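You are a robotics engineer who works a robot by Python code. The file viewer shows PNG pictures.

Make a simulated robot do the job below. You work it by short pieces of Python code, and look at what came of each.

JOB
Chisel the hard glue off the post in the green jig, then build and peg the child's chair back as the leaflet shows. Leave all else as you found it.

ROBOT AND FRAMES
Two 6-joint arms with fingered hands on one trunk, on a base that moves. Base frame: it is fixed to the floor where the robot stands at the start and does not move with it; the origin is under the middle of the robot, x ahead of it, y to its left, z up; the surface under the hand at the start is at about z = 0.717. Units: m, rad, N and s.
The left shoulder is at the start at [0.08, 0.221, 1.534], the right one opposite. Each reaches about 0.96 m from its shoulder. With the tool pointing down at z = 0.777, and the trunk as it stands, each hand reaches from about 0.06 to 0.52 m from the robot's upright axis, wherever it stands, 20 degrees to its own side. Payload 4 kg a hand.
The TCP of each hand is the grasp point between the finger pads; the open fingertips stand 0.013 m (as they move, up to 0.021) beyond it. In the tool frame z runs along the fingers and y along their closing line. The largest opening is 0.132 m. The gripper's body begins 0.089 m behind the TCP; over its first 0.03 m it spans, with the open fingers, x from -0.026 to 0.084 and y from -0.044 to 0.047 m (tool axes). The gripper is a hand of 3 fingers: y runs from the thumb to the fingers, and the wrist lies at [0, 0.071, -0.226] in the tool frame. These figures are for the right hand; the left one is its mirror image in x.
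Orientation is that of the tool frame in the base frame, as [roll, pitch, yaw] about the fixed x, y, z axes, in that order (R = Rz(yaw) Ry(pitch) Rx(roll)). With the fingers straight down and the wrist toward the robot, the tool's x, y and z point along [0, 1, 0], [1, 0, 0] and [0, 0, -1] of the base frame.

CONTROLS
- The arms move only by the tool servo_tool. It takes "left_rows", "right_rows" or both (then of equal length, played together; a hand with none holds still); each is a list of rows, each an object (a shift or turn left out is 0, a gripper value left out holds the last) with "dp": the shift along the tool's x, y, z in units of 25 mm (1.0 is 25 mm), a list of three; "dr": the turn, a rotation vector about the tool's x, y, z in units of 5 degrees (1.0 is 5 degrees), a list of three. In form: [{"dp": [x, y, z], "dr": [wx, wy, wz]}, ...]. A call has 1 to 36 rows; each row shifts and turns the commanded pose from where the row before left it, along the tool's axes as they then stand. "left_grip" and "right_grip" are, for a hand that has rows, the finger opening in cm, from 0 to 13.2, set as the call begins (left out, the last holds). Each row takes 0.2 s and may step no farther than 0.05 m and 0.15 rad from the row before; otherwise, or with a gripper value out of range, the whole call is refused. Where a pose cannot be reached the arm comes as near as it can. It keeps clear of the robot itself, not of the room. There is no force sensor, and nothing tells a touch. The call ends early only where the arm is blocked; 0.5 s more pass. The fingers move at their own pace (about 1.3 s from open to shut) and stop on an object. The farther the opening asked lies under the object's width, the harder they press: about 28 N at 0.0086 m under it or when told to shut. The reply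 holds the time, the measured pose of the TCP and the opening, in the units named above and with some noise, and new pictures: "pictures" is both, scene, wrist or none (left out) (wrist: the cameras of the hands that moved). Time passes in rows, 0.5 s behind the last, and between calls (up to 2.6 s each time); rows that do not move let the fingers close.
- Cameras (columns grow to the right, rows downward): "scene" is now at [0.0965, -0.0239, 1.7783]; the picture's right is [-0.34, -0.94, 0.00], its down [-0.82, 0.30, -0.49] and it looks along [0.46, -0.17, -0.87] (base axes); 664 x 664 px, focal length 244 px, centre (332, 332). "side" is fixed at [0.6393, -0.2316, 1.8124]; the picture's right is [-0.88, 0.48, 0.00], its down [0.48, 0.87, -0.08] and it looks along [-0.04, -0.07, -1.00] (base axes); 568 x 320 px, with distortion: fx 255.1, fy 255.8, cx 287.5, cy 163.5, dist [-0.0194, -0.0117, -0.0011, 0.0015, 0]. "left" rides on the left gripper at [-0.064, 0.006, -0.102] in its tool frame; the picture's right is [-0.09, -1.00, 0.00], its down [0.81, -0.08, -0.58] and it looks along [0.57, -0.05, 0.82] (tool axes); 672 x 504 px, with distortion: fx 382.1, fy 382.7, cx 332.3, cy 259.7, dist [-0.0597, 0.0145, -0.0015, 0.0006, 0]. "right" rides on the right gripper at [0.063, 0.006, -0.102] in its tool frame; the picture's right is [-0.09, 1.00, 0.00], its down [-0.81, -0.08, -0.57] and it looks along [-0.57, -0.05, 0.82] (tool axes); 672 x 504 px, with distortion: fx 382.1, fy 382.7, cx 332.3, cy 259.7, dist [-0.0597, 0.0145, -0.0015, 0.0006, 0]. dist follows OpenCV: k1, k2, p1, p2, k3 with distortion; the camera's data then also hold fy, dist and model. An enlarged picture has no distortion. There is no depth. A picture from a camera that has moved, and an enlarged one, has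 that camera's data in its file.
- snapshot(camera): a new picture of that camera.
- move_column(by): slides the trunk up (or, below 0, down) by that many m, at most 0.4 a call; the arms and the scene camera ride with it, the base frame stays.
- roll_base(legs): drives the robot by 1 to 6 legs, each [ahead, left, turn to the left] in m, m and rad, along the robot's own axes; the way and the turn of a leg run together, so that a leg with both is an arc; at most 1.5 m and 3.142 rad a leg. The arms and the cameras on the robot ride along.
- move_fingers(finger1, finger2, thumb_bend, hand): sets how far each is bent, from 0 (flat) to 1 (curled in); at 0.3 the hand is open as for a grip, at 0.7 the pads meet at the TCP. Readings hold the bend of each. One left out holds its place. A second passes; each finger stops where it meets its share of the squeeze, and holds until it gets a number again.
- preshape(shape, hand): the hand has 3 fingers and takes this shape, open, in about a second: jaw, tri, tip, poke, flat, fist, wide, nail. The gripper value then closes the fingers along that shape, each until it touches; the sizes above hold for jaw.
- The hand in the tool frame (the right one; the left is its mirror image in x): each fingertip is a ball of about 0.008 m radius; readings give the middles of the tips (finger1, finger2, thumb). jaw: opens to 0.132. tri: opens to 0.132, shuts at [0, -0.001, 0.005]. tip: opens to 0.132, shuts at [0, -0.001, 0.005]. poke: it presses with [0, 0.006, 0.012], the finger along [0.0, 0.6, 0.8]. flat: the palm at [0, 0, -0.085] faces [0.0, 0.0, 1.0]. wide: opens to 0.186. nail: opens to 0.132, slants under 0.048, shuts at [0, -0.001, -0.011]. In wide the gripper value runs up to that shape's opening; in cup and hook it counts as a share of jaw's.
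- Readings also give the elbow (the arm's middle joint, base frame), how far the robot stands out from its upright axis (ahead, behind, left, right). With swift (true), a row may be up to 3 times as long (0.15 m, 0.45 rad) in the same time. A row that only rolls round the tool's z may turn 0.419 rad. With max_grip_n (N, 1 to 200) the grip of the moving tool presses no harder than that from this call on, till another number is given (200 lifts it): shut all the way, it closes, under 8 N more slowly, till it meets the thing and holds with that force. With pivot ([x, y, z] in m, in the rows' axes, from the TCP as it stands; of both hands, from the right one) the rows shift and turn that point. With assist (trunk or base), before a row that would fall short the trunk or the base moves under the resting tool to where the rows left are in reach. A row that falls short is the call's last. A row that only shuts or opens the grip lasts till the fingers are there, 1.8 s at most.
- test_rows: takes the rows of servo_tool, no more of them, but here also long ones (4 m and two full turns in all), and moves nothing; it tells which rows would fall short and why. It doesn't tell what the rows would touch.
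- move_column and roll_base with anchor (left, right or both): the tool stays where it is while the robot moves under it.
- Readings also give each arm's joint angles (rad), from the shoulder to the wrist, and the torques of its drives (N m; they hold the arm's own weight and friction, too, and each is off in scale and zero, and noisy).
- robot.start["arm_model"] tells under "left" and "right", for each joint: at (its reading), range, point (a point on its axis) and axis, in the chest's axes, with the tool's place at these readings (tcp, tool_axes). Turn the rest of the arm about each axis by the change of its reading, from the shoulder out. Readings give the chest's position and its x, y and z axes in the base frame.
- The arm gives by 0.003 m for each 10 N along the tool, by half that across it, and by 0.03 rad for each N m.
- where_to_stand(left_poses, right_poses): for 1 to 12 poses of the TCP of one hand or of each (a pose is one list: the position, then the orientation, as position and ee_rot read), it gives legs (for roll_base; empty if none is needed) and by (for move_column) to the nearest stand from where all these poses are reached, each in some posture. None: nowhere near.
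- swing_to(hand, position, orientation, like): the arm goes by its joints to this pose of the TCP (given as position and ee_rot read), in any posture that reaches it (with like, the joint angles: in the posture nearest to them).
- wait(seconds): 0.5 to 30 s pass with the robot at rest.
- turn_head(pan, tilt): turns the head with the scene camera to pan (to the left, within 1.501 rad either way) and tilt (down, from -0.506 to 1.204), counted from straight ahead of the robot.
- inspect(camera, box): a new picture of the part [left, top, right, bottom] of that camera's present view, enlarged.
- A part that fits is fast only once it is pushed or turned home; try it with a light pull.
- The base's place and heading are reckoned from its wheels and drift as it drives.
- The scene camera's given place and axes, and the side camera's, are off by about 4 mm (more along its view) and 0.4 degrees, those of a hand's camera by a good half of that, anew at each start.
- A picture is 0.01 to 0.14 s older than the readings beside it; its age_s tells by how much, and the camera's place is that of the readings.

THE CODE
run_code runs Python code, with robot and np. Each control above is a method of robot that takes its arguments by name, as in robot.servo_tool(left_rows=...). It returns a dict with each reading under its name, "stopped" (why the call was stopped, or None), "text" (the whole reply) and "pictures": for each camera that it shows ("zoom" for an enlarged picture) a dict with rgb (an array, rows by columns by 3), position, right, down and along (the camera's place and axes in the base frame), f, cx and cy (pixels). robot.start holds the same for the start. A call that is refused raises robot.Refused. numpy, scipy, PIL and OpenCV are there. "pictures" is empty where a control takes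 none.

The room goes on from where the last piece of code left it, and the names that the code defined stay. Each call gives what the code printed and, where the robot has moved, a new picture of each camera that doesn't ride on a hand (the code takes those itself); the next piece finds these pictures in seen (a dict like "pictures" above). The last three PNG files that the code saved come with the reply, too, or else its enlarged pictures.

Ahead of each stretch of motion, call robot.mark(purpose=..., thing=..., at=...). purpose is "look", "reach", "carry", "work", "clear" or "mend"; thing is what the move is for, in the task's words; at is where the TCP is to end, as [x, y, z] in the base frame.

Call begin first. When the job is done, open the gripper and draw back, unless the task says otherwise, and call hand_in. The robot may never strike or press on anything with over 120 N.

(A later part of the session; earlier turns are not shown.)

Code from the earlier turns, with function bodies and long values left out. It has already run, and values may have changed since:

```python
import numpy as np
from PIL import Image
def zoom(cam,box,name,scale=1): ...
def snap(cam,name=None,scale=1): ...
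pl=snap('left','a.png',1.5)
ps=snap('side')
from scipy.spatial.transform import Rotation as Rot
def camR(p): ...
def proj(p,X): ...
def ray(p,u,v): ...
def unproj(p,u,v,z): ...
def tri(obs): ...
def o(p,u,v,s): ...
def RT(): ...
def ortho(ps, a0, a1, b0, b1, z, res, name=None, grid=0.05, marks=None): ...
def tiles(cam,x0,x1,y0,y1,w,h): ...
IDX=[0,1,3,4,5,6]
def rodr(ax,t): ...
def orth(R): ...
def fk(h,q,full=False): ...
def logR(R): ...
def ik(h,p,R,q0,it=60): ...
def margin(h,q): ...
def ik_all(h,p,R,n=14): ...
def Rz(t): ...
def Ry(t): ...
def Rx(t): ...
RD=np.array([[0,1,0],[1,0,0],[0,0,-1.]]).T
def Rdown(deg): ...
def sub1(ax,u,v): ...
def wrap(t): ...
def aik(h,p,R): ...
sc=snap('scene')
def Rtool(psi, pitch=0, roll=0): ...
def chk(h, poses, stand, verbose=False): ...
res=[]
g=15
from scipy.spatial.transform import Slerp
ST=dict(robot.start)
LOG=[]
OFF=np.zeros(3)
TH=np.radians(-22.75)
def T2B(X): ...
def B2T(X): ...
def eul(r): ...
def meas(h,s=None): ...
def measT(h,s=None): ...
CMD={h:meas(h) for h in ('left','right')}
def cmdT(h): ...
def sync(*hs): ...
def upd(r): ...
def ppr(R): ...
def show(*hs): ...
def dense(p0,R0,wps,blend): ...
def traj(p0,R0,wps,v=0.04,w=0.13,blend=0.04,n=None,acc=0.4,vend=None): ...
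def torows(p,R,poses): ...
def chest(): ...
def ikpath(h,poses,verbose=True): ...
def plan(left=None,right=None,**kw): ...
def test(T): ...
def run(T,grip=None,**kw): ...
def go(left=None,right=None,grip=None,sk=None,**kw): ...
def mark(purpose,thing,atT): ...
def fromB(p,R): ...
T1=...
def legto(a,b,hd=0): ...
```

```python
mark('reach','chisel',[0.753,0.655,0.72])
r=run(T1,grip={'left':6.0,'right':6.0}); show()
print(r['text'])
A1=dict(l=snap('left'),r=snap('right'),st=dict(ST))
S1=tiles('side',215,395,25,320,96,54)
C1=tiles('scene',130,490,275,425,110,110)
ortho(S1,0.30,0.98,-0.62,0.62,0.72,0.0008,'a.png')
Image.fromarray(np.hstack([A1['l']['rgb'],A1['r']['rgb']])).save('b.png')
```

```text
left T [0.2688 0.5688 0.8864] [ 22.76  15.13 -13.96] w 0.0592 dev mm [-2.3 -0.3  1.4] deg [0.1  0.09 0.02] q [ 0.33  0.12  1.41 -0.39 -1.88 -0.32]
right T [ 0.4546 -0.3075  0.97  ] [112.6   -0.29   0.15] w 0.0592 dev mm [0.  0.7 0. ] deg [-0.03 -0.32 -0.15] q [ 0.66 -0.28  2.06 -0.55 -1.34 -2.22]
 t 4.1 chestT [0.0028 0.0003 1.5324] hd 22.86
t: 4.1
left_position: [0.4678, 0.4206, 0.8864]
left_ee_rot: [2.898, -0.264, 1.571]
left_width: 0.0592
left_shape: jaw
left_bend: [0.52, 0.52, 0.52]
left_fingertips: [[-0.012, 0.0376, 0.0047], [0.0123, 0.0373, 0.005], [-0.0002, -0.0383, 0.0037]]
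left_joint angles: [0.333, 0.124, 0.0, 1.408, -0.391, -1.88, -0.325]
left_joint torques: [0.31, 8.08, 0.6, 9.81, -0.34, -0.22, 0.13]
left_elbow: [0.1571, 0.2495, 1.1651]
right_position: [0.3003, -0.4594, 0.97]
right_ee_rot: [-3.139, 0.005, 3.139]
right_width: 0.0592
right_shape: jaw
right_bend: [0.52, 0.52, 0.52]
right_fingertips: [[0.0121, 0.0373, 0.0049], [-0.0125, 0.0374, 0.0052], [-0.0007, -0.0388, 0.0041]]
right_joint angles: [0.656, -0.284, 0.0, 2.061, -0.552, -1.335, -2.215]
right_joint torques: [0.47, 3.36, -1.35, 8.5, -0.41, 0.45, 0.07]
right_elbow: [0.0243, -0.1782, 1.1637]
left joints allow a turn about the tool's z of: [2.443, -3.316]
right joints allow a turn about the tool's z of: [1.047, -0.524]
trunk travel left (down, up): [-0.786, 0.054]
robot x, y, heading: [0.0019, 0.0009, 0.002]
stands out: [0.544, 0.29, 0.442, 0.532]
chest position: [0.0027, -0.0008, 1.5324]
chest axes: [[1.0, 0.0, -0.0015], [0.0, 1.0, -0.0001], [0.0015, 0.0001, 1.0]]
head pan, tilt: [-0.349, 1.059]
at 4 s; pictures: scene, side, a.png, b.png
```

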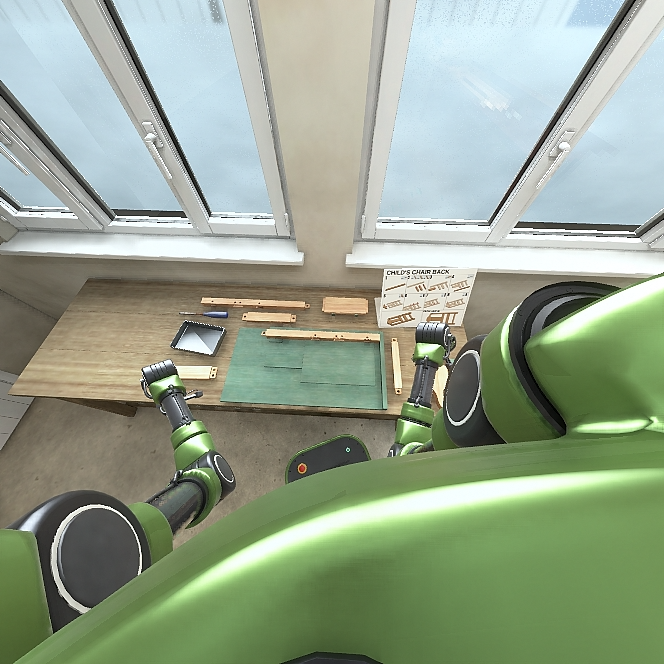

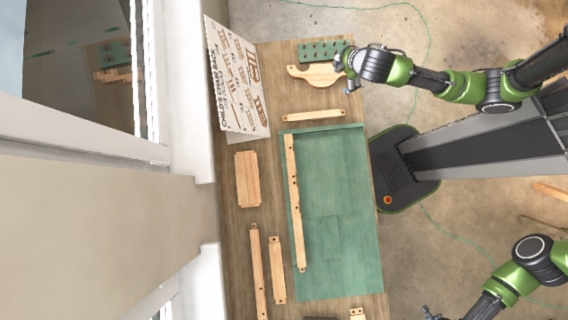

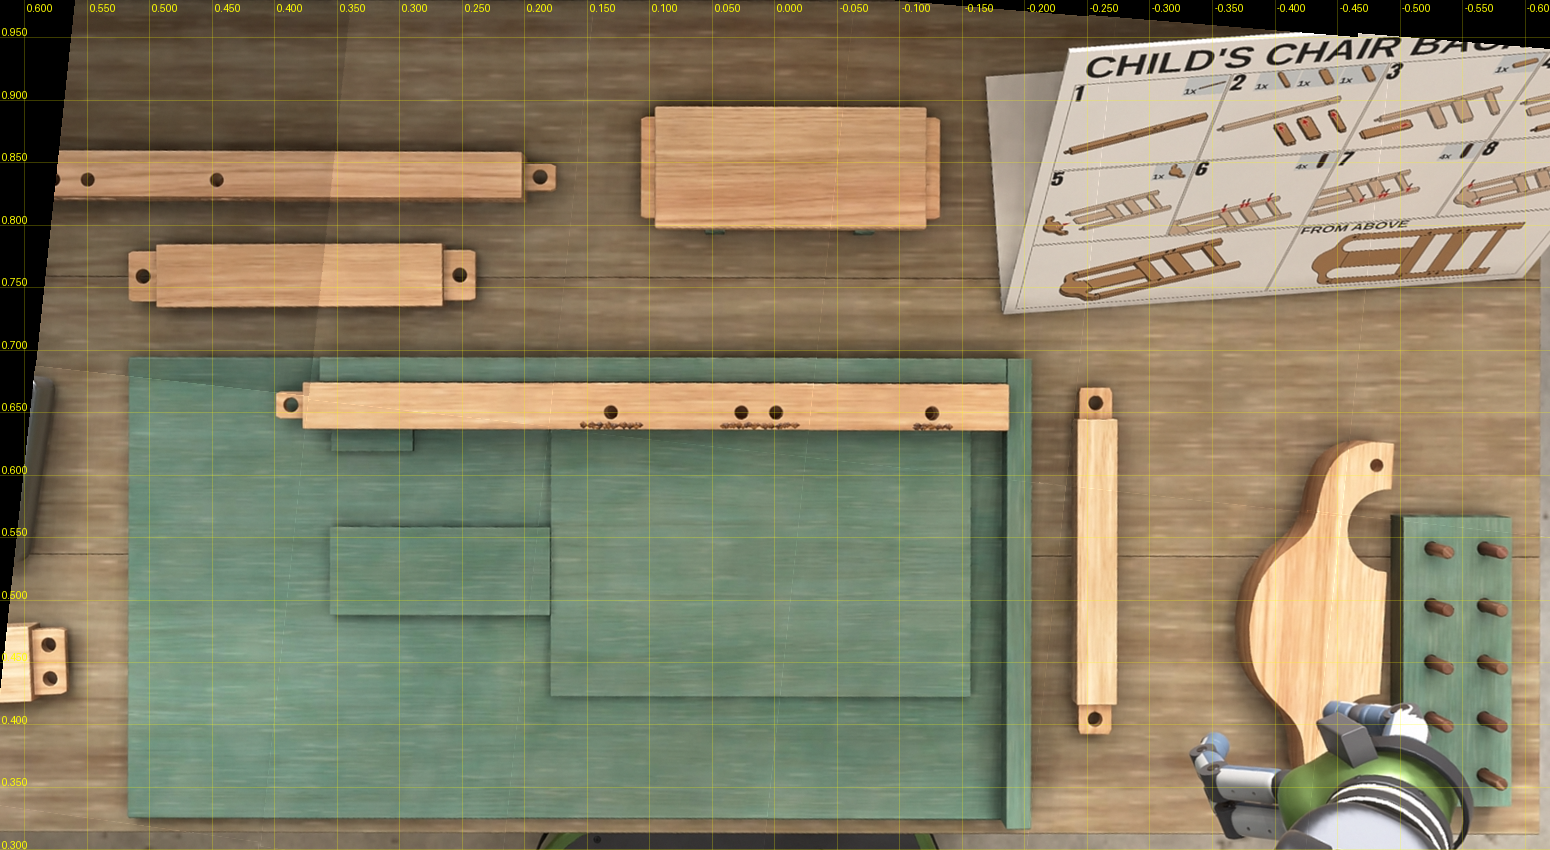

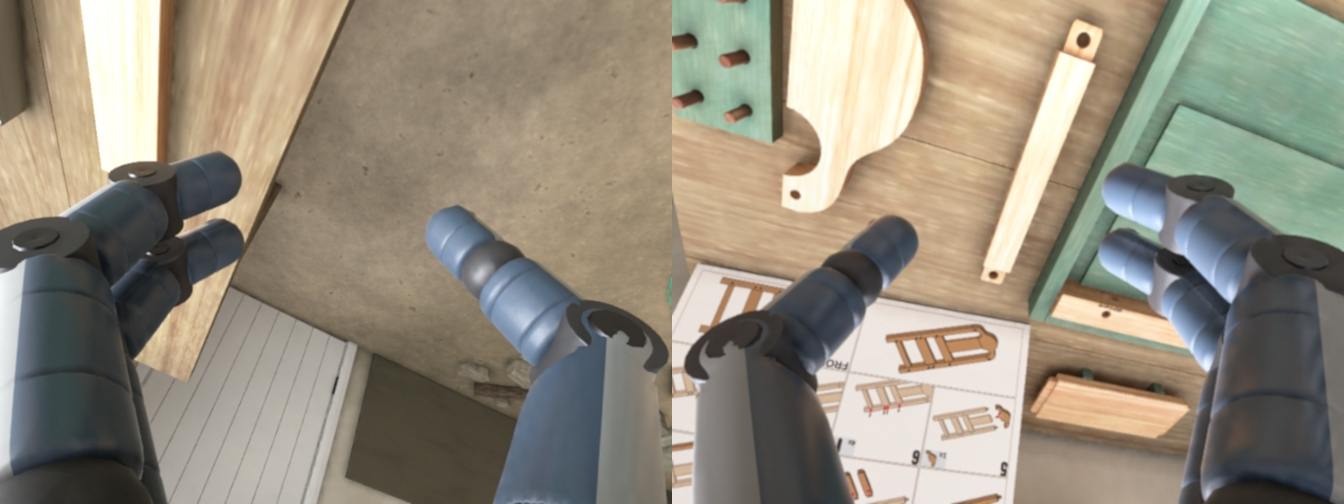

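```python
def camtool(p,h,s=None):
    pt,Rt=meas(h,s); q=dict(p); q['position']=Rt.T@(p['position']-pt)
    for k in('right','down','along'): q[k]=Rt.T@p[k]
    return q
ct=camtool(A1['l'],'left',A1['st']); print(ct['position'],ct['right'],ct['down'],ct['along'])
def atx(p,u,v,x):
    d=ray(p,u,v); o_=p['position']; return o_+d*(x-o_[0])/d[0]
for nm,u,v,x in [('tip',213,180,-0.012),('dip',140,175,-0.021),('pip',40,240,-0.023),('th tip',453,232,0),('th ip',490,262,-0.005),('th mp',610,325,-0.013)]: print(nm,atx(ct,u,v,x))
ct=camtool(pl,'left',robot.start)
for nm,u,v,x in [('tip',92,170,-0.012),('dip',55,172,-0.021),('pip',12,241,-0.023),('th tip',560,245,0),('th mp',615,325,-0.013)]: print(nm,atx(ct,u,v,x))
mark('reach','chisel',[0.753,0.655,0.72])
r=upd(robot.roll_base(legs=[legto(0.245,0.22)])); 
old={h:CMD[h] for h in CMD}; sync(); show(); print(r['text'][:200]); print(ST['robot x, y, heading'],B2T([*ST['robot x, y, heading'][:2],0]))
```

```text
[-0.0629  0.0052 -0.1024] [-0.094  -0.9955  0.0001] [ 0.8141 -0.077  -0.5755] [ 0.573  -0.0542  0.8178]
tip [-0.012   0.0377  0.0083]
dip [-0.021   0.0505 -0.0118]
pip [-0.023   0.0539 -0.0464]
th tip [ 0.     -0.0422  0.0094]
th ip [-0.005  -0.0452 -0.0149]
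th mp [-0.013  -0.0576 -0.0471]
tip [-0.012   0.0765  0.0112]
dip [-0.021   0.0721 -0.0112]
pip [-0.023   0.0591 -0.045 ]
th tip [ 0.     -0.0806  0.0094]
th mp [-0.013  -0.0595 -0.0446]
STOPPED stopped in leg 1: the robot was blocked (the scanner: something stands in the base's way); the commanded pose is now the measured one
left T [0.4812 0.6221 0.8862] [ 11.47  15.18 -14.01] w 0.0592 dev mm [0. 0. 0.] deg [0. 0. 0.] q [ 0.33  0.12  1.41 -0.39 -1.88 -0.32]
right T [ 0.4889 -0.2746  0.9691] [101.49  -0.11  -0.09] w 0.0592 dev mm [0. 0. 0.] deg [0. 0. 0.] q [ 0.66 -0.28  2.06 -0.55 -1.34 -2.22]
 t 10.2 chestT [0.1085 0.1155 1.534 ] hd 11.81
t: 10.2
left_position: [0.6843, 0.3876, 0.8862]
left_ee_rot: [2.897, -0.265, 1.374]
left_width: 0.0592
left_shape: jaw
left_bend: [0.52, 0.52, 0.52]
left_fingertips: [[-0.012, 0.0376, 0.0047], [0.0123
[0.1417, 0.0652, -0.191] [0.1055 0.1149 0.    ]
at 10 s; pictures: scene, side
```

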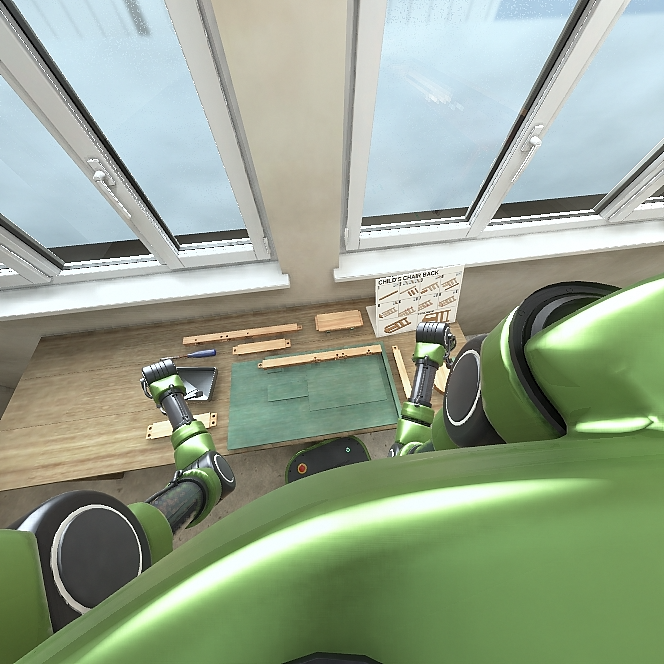

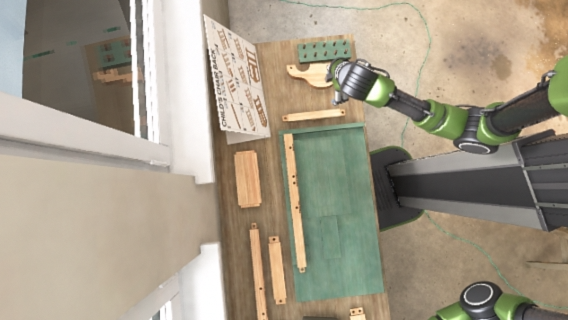

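```python
zoom('side',[355,120,475,250],'a.png',2)
zoom('scene',[230,390,420,500],'b.png',1.4)
Image.fromarray(sc['rgb'][370:500,40:460]).resize((1680,520),Image.LANCZOS).save('c.png')
print(r['text'])
```

```text
t: 10.2
left_position: [0.6843, 0.3876, 0.8862]
left_ee_rot: [2.897, -0.265, 1.374]
left_width: 0.0592
left_shape: jaw
left_bend: [0.52, 0.52, 0.52]
left_fingertips: [[-0.012, 0.0376, 0.0047], [0.0123, 0.0373, 0.005], [-0.0002, -0.0383, 0.0037]]
left_joint angles: [0.332, 0.124, 0.0, 1.407, -0.391, -1.878, -0.323]
left_joint torques: [0.07, 8.34, 1.08, 9.35, -0.3, -0.17, 0.22]
left_elbow: [0.3462, 0.2806, 1.1648]
right_position: [0.3447, -0.4423, 0.9691]
right_ee_rot: [3.14, 0.002, 2.945]
right_width: 0.0592
right_shape: jaw
right_bend: [0.52, 0.52, 0.52]
right_fingertips: [[0.0124, 0.0383, 0.0034], [-0.0125, 0.0374, 0.0052], [-0.0007, -0.0388, 0.0041]]
right_joint angles: [0.658, -0.281, 0.0, 2.059, -0.548, -1.342, -2.22]
right_joint torques: [0.74, 3.37, -1.04, 8.4, -0.37, 0.46, 0.05]
right_elbow: [0.1347, -0.1163, 1.1632]
trunk travel left (down, up): [-0.786, 0.054]
robot x, y, heading: [0.1417, 0.0652, -0.191]
stands out: [0.544, 0.29, 0.441, 0.532]
chest position: [0.1447, 0.0646, 1.534]
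chest axes: [[0.9805, -0.1966, -0.0015], [0.1966, 0.9805, -0.0001], [0.0015, -0.0002, 1.0]]
head pan, tilt: [-0.349, 1.059]
stopped in leg 1: the robot was blocked (the scanner: something stands in the base's way); the commanded pose is now the measured one
at 10 s; pictures: a.png, b.png, c.png
```

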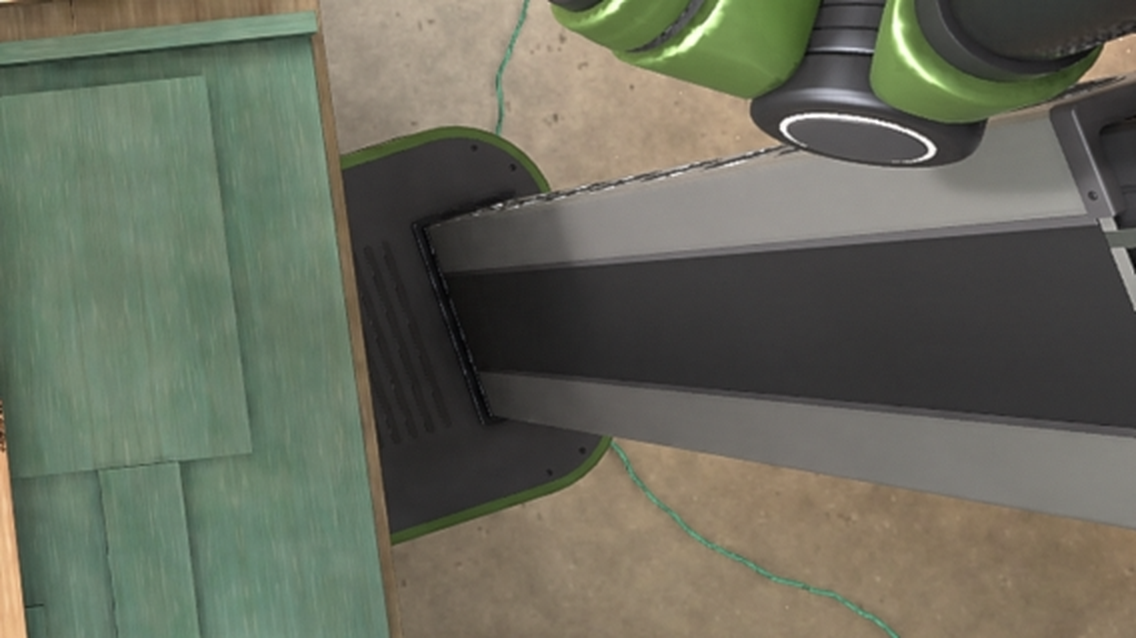

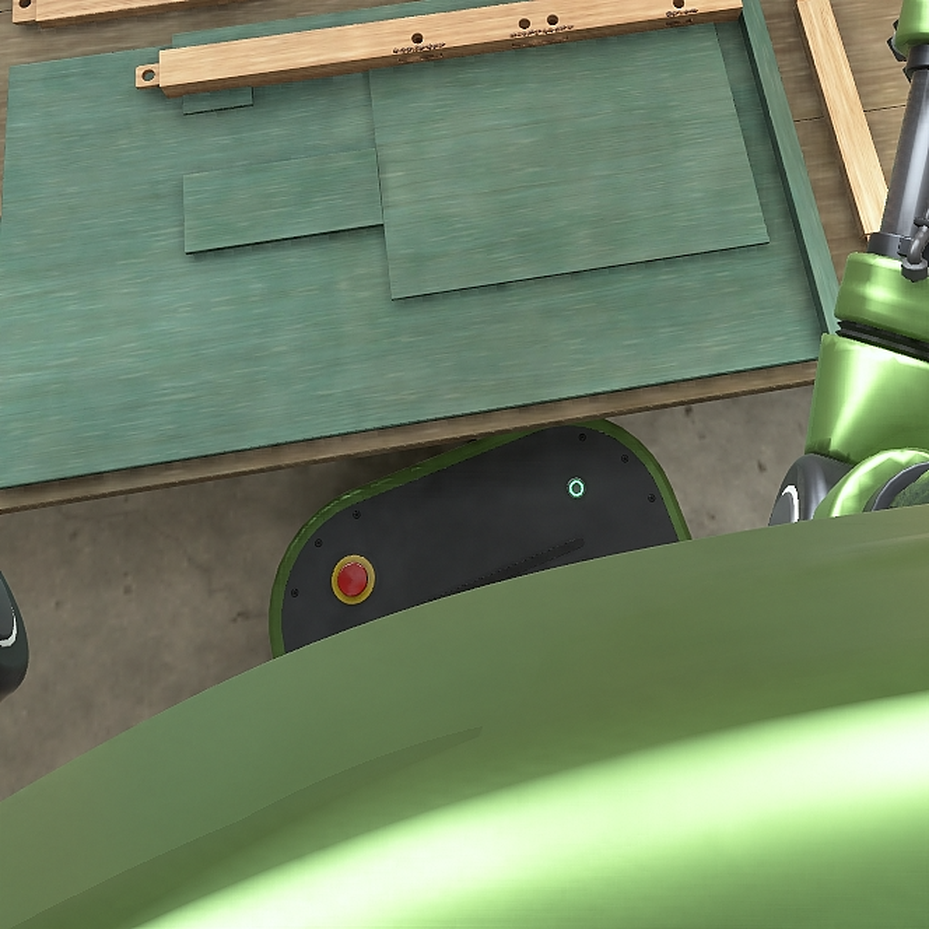

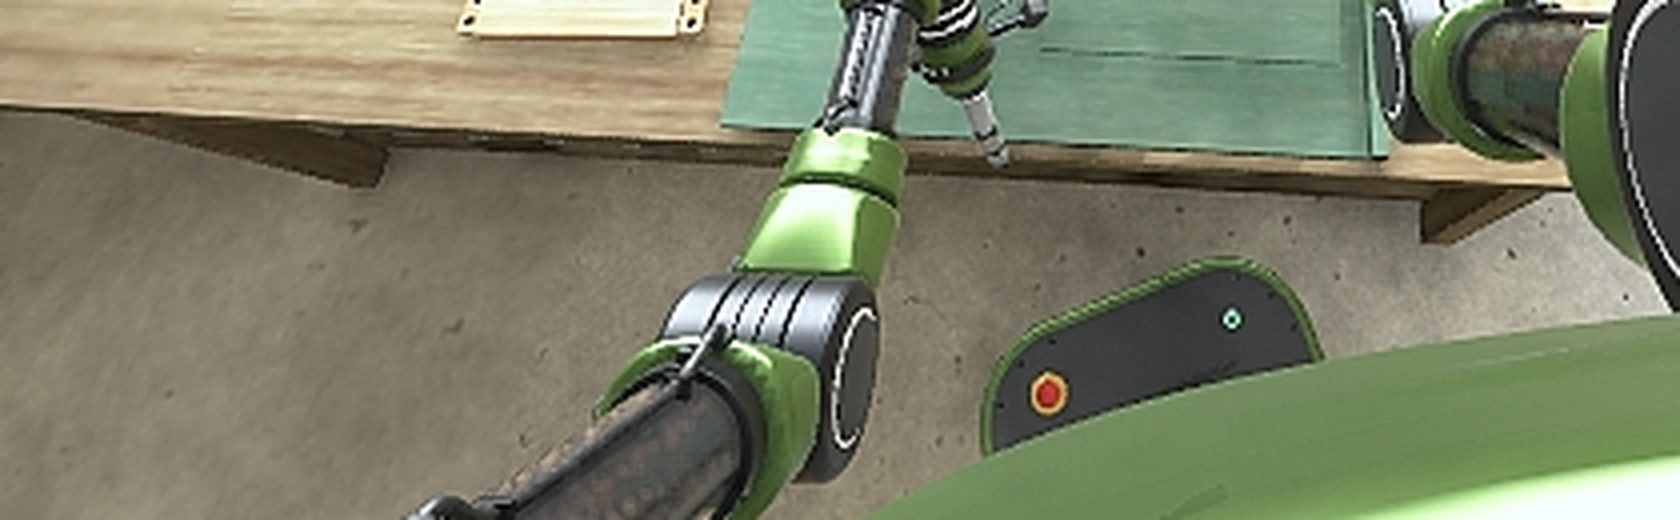

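```python
A2=dict(l=snap('left','a.png',1.5),r=snap('right'),st=dict(ST))
Q2=zoom('scene',[135,335,235,410],'b.png',1.5)
Q1=[c for c in C1 if 0<proj(c,T2B([0.66,0.7,0.73]))[0]<664 and 0<proj(c,T2B([0.66,0.7,0.73]))[1]<664][0]
Image.fromarray(Q1['rgb']).resize((996,996),Image.LANCZOS).save('c.png')
```

```text
at 10 s; pictures: a.png, b.png, c.png
```

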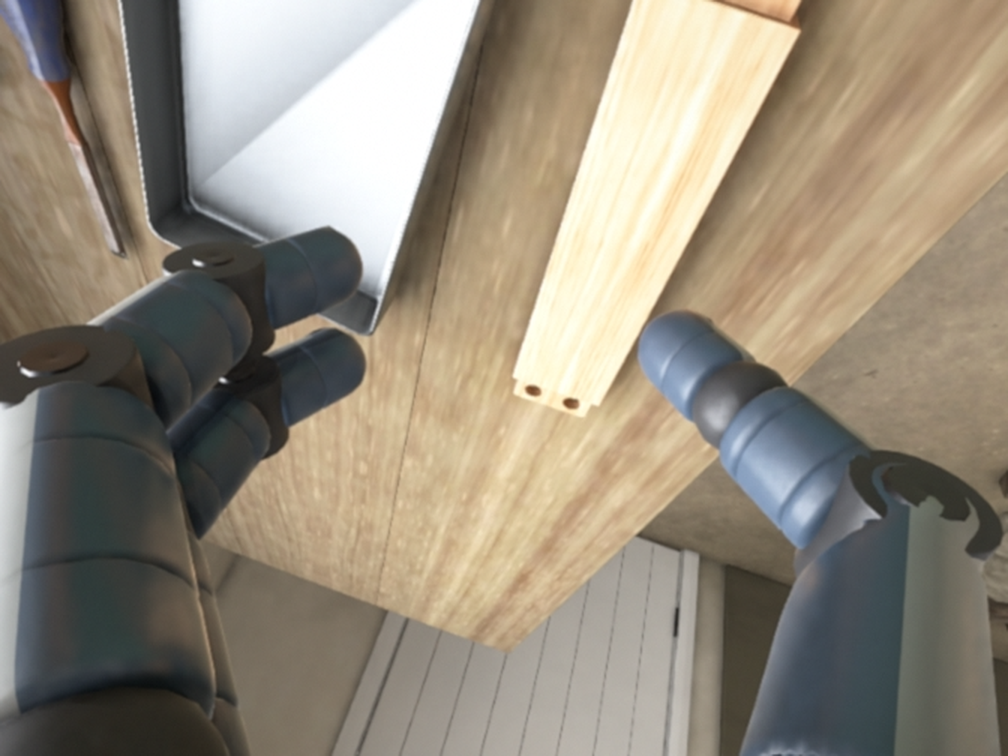

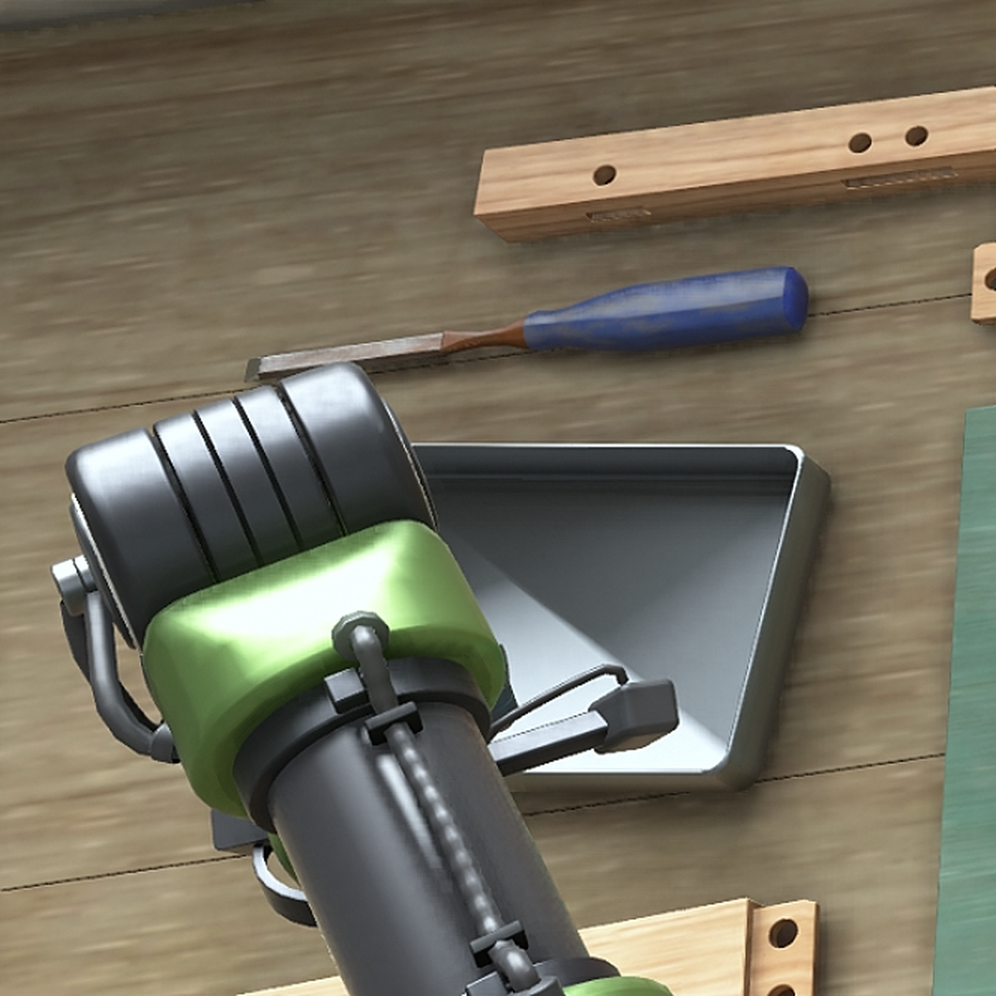

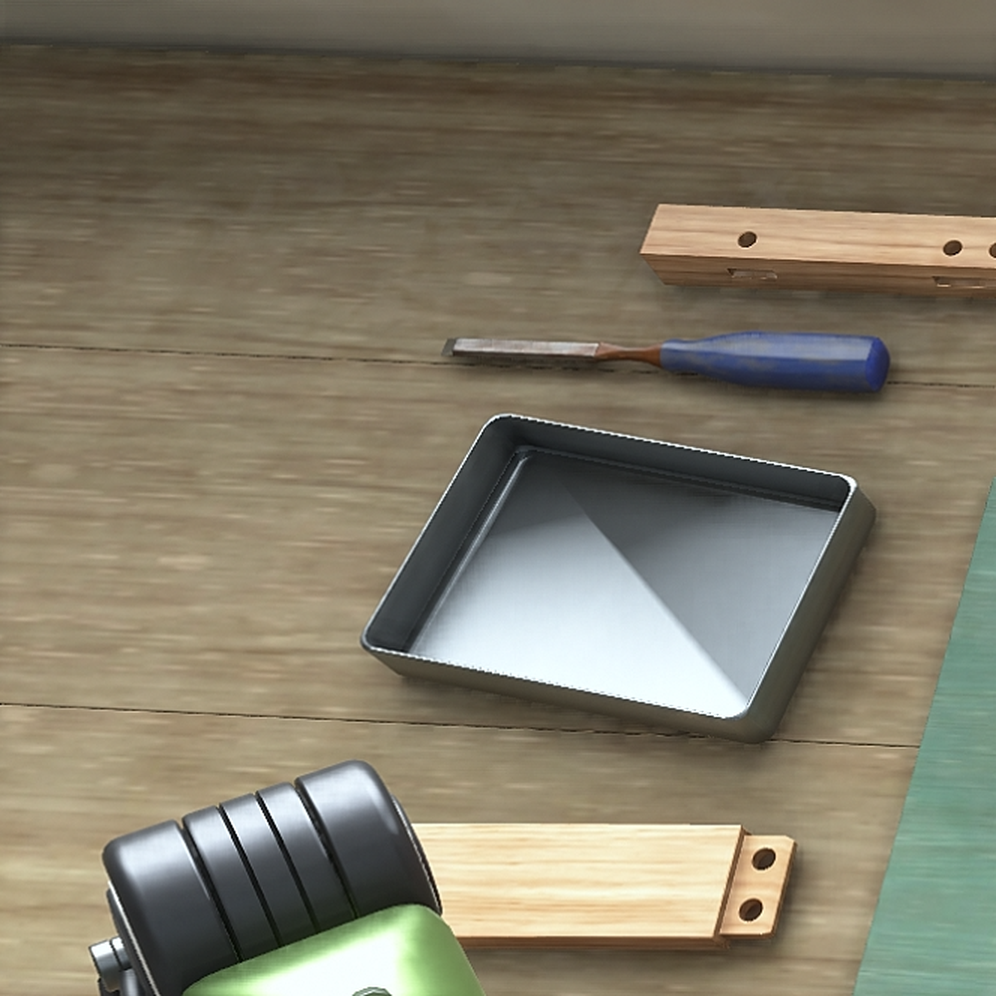

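```python
Zl=zoom('left',[0,0,130,190],'a.png',2)
L=A2['l']
def pt(nm,obs):
    X,e=tri(obs); print(nm,B2T(X),e); return B2T(X)
pt('tip',[o(L,120,256,1.5),o(Q2,247,371,1.5)])
pt('tip01',[o(L,120,256,1.5),o(Q1,445,347,1.5)])
pt('ferrule',[o(L,55,80,1.5),o(Q2,526,330,1.5)])
pt('shoulder',[o(L,77,143,1.5),o(Q2,443,341,1.5)])
pt('tin FL',[o(L,156,236,1.5),o(Q1,495,418,1.5)])
pt('tin NL',[o(L,370,333,1.5),o(Q1,363,645,1.5)])
pt('tin FR',[o(Q2,799,449,1.5),o(Q1,854,481,1.5)])
pt('railB corner',[o(L,799,28,1.5),o(Q1,716,935,1.5)])
for z in (0.745,0.75,0.755): print(B2T(unproj(Q2,799/1.5,449/1.5,z)),B2T(unproj(Q2,500/1.5,445/1.5,z)))
for z in (0.72,):
  for nm,p,u,v in [('butt',Q2,805,298),('top',Q2,680,278),('bot',Q2,680,346),('butt',Q1,887,365),('top',Q1,790,333),('bot',Q1,790,388)]: print(nm,B2T(unproj(p,u/1.5,v/1.5,z)))
```

```text
tip [0.7628 0.8436 0.7166] [array([-0.2, -0.3]), array([-0.5,  0.3])]
tip01 [0.7631 0.8443 0.7162] [array([-0.1, -0.1]), array([-0.1,  0. ])]
ferrule [0.7671 0.72   0.7129] [array([-0.4, -1.6]), array([-1.9,  0.3])]
shoulder [0.7658 0.7568 0.7149] [array([-0.5, -1.3]), array([-1.7,  0.6])]
tin FL [0.7012 0.7811 0.7423] [array([-1.2, -1.4]), array([-1.8,  0.9])]
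tin NL [0.5627 0.8018 0.741 ] [array([-0.1,  0. ]), array([0. , 0.1])]
tin FR [0.6757 0.5751 0.7362] [array([-0.3,  0.2]), array([ 0.3, -0.2])]
railB corner [0.4218 0.5836 0.7242] [array([ 0.1, -4.7]), array([-3.2,  1. ])]
[0.6717 0.571  0.745 ] [0.6936 0.7042 0.745 ]
[0.6694 0.5687 0.75  ] [0.6913 0.7013 0.75  ]
[0.6672 0.5665 0.755 ] [0.6889 0.6985 0.755 ]
butt [0.7606 0.5855 0.72  ]
top [0.7802 0.6454 0.72  ]
bot [0.744  0.6417 0.72  ]
butt [0.7609 0.5852 0.72  ]
top [0.7798 0.6465 0.72  ]
bot [0.7428 0.6361 0.72  ]
at 10 s; pictures: a.png
```

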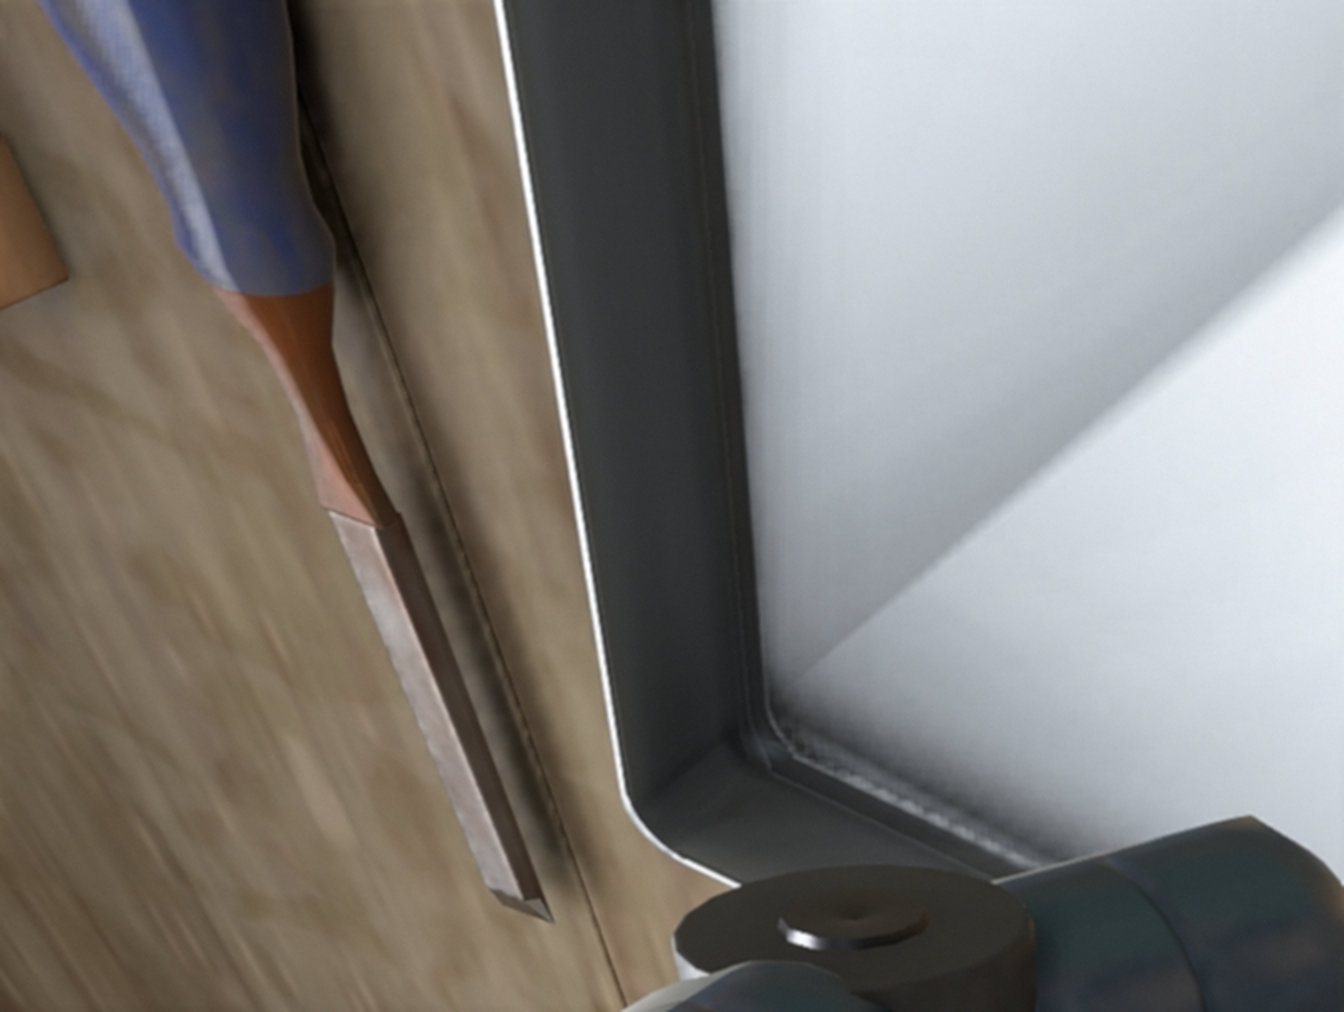

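```python
X,e=tri([(ps,387.3,199.3),(sc,302,468)]); print('button',X,e)
zb=X[2]-0.025
for (u,v) in [(285,482),(286,470),(290,460),(298,452),(320,443),(343,435),(352,435),(361,440),(367,450),(370,460)]: print(unproj(sc,u,v,zb)[:2],end=' ')
print()
def supp(hd):
    h_=np.radians(hd); return (0.25-0.09)*abs(np.cos(h_))+(0.23-0.09)*abs(np.sin(h_))+0.09
res=[]
g=15
for roll in (-6,-10):
  pick=[((0.763,0.655,0.719),Rtool(0,g,roll)),((0.755,0.655,0.76),Rtool(0,g,roll-6))]
  work=[((0.64,b,z),Rtool(180,g-19,roll)) for b,z in ((0.345,0.83),(0.345,0.81),(0.25,0.81),(0.12,0.81),(0.02,0.81),(0.02,0.83))]
  for hd in (0,-15,-30,-45):
    a0=0.1055+supp(11.3)-supp(hd)-0.012
    for b0 in np.arange(0.12,0.36,0.02):
      for z in np.arange(1.2,1.42,0.01):
        m1,qs=chk('left',pick,(a0,b0,hd,z))
        if m1<0: continue
        m2,q2=chk('left',work,(a0,b0,hd,z))
        if m2>0 and len({np.sign(q[5]) for q in q2})==1:
            res.append(tuple(round(float(x),3) for x in (min(m1,m2),m1,m2,roll,hd,a0,b0,z)))
res.sort(reverse=True)
for roll in (-6,-10):
  for hd in (0,-15,-30,-45):
    print([r for r in res if r[3]==roll and r[4]==hd][:3])
```

```text
button [0.1547 0.1292 0.272 ] [array([-0.1, -0.4]), array([-0.4, -0. ])]
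[0.123  0.2336] [0.1755 0.2144] [0.2148 0.1811] [0.2381 0.1283] [ 0.2397 -0.003 ] [ 0.2344 -0.1421] [ 0.2165 -0.1913] [ 0.1741 -0.2299] [ 0.1147 -0.2412] [ 0.0631 -0.2365] 
[]
[(0.018, 0.018, 0.071, -6.0, -15.0, 0.087, 0.24, 1.31), (0.016, 0.016, 0.022, -6.0, -15.0, 0.087, 0.22, 1.3), (0.012, 0.012, 0.122, -6.0, -15.0, 0.087, 0.26, 1.32)]
[(0.067, 0.067, 0.215, -6.0, -30.0, 0.069, 0.32, 1.36), (0.059, 0.059, 0.16, -6.0, -30.0, 0.069, 0.3, 1.35), (0.055, 0.067, 0.055, -6.0, -30.0, 0.069, 0.26, 1.34)]
[(0.115, 0.115, 0.18, -6.0, -45.0, 0.066, 0.34, 1.38), (0.109, 0.109, 0.118, -6.0, -45.0, 0.066, 0.32, 1.37), (0.101, 0.101, 0.125, -6.0, -45.0, 0.066, 0.32, 1.38)]
[(0.06, 0.06, 0.062, -10.0, 0.0, 0.118, 0.22, 1.3), (0.054, 0.054, 0.184, -10.0, 0.0, 0.118, 0.28, 1.32), (0.046, 0.046, 0.108, -10.0, 0.0, 0.118, 0.24, 1.31)]
[(0.103, 0.103, 0.213, -10.0, -15.0, 0.087, 0.3, 1.35), (0.092, 0.092, 0.164, -10.0, -15.0, 0.087, 0.28, 1.34), (0.09, 0.09, 0.122, -10.0, -15.0, 0.087, 0.26, 1.34)]
[(0.157, 0.157, 0.157, -10.0, -30.0, 0.069, 0.3, 1.37), (0.147, 0.147, 0.255, -10.0, -30.0, 0.069, 0.34, 1.38), (0.135, 0.135, 0.203, -10.0, -30.0, 0.069, 0.32, 1.37)]
[(0.173, 0.187, 0.173, -10.0, -45.0, 0.066, 0.34, 1.4), (0.166, 0.188, 0.166, -10.0, -45.0, 0.066, 0.34, 1.39), (0.157, 0.157, 0.159, -10.0, -45.0, 0.066, 0.34, 1.38)]
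at 10 s; pictures: none, as the robot has not moved
```

```python
def heading(): 
    x=ST['chest axes'][0]; return np.arctan2(x[1],x[0])
def legto(a,b,hd=0):
    th=heading(); c=np.array(ST['chest position'][:2])-0.003*np.array([np.cos(th),np.sin(th)])
    xy=0.5*(c+np.array(ST['robot x, y, heading'][:2])); tgt=T2B([a,b,0])[:2]; dth=float(wrap(TH+np.radians(hd)-th))
    d=Rz(-th)[:2,:2]@(tgt-xy)
    if abs(dth)>1e-4:
        V=np.array([[np.sin(dth),-(1-np.cos(dth))],[1-np.cos(dth),np.sin(dth)]])/dth; d=np.linalg.solve(V,d)
    return [float(d[0]),float(d[1]),dth]
def legpath(leg):
    th=heading(); xy=np.array(ST['robot x, y, heading'][:2]); out=[]
    for i in range(11):
        hd=np.degrees(th-TH); c=B2T([*xy,0]); out.append(round(float(c[0]+supp(hd)),3))
        xy=xy+Rz(th+leg[2]/20)[:2,:2]@np.array(leg[:2])/10; th+=leg[2]/10
    return out
leg=legto(0.075,0.30,-20); print(leg,legpath(leg))
mark('reach','chisel',[0.763,0.655,0.72])
r=upd(robot.roll_base(legs=[leg])); sync(); show()
r=upd(robot.turn_head(pan=0.35,tilt=1.0)); show()
```

```text
[-0.0448218807816266, 0.18456925311780492, -0.5482424128180892] [0.38, 0.366, 0.353, 0.34, 0.334, 0.337, 0.342, 0.346, 0.351, 0.357, 0.363]
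left T [0.6605 0.5365 0.8853] [-20.32  15.07 -14.01] w 0.0592 dev mm [0. 0. 0.] deg [0. 0. 0.] q [ 0.33  0.12  1.41 -0.39 -1.88 -0.32]
right T [ 0.196  -0.2309  0.9702] [69.57 -0.11  0.03] w 0.0592 dev mm [0. 0. 0.] deg [0. 0. 0.] q [ 0.66 -0.28  2.06 -0.55 -1.34 -2.22]
 t 12.7 chestT [0.0766 0.3035 1.5322] hd -19.99
left T [0.6617 0.5334 0.8867] [-20.32  15.18 -14.01] w 0.0592 dev mm [ 1.2 -3.1  1.4] deg [ 0.11 -0.04  0.  ] q [ 0.33  0.12  1.41 -0.39 -1.88 -0.32]
right T [ 0.1965 -0.2316  0.9705] [69.57 -0.11 -0.09] w 0.0592 dev mm [ 0.4 -0.8  0.3] deg [ 0.12 -0.04  0.  ] q [ 0.66 -0.28  2.06 -0.55 -1.34 -2.22]
 t 14.2 chestT [0.078 0.302 1.534] hd -19.99
at 14 s; pictures: scene, side
```

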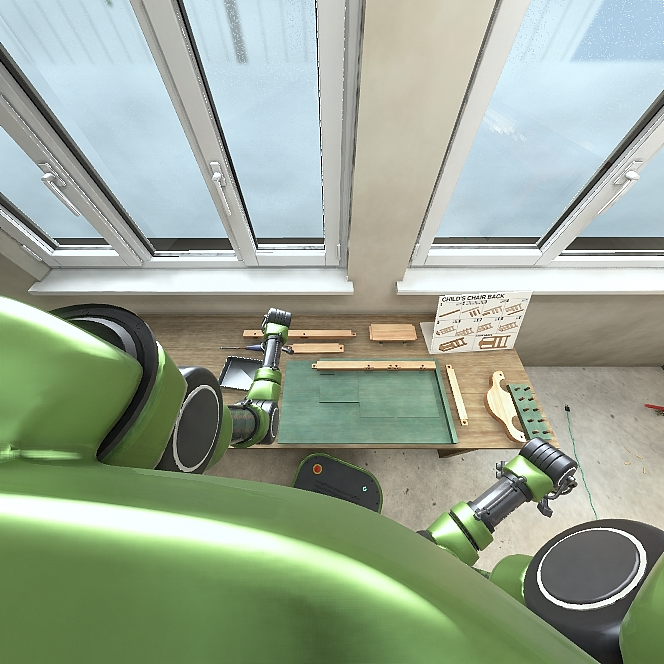

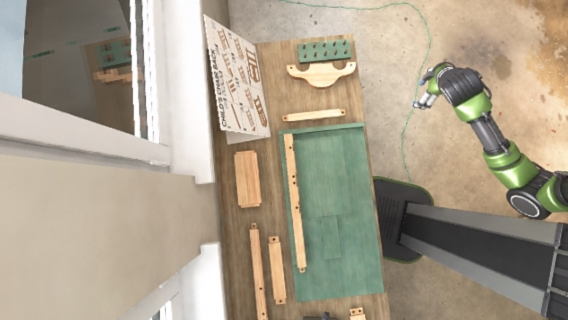

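```python
zoom('scene',[428,285,538,360],'a.png',2)
C2=tiles('scene',215,545,310,450,110,110)
ortho(C2,0.30,0.98,-0.62,0.9,0.748,0.0009,'b.png')
A3=dict(l=snap('left','c.png',1.5),st=dict(ST))
```

```text
at 14 s; pictures: a.png, b.png, c.png
```

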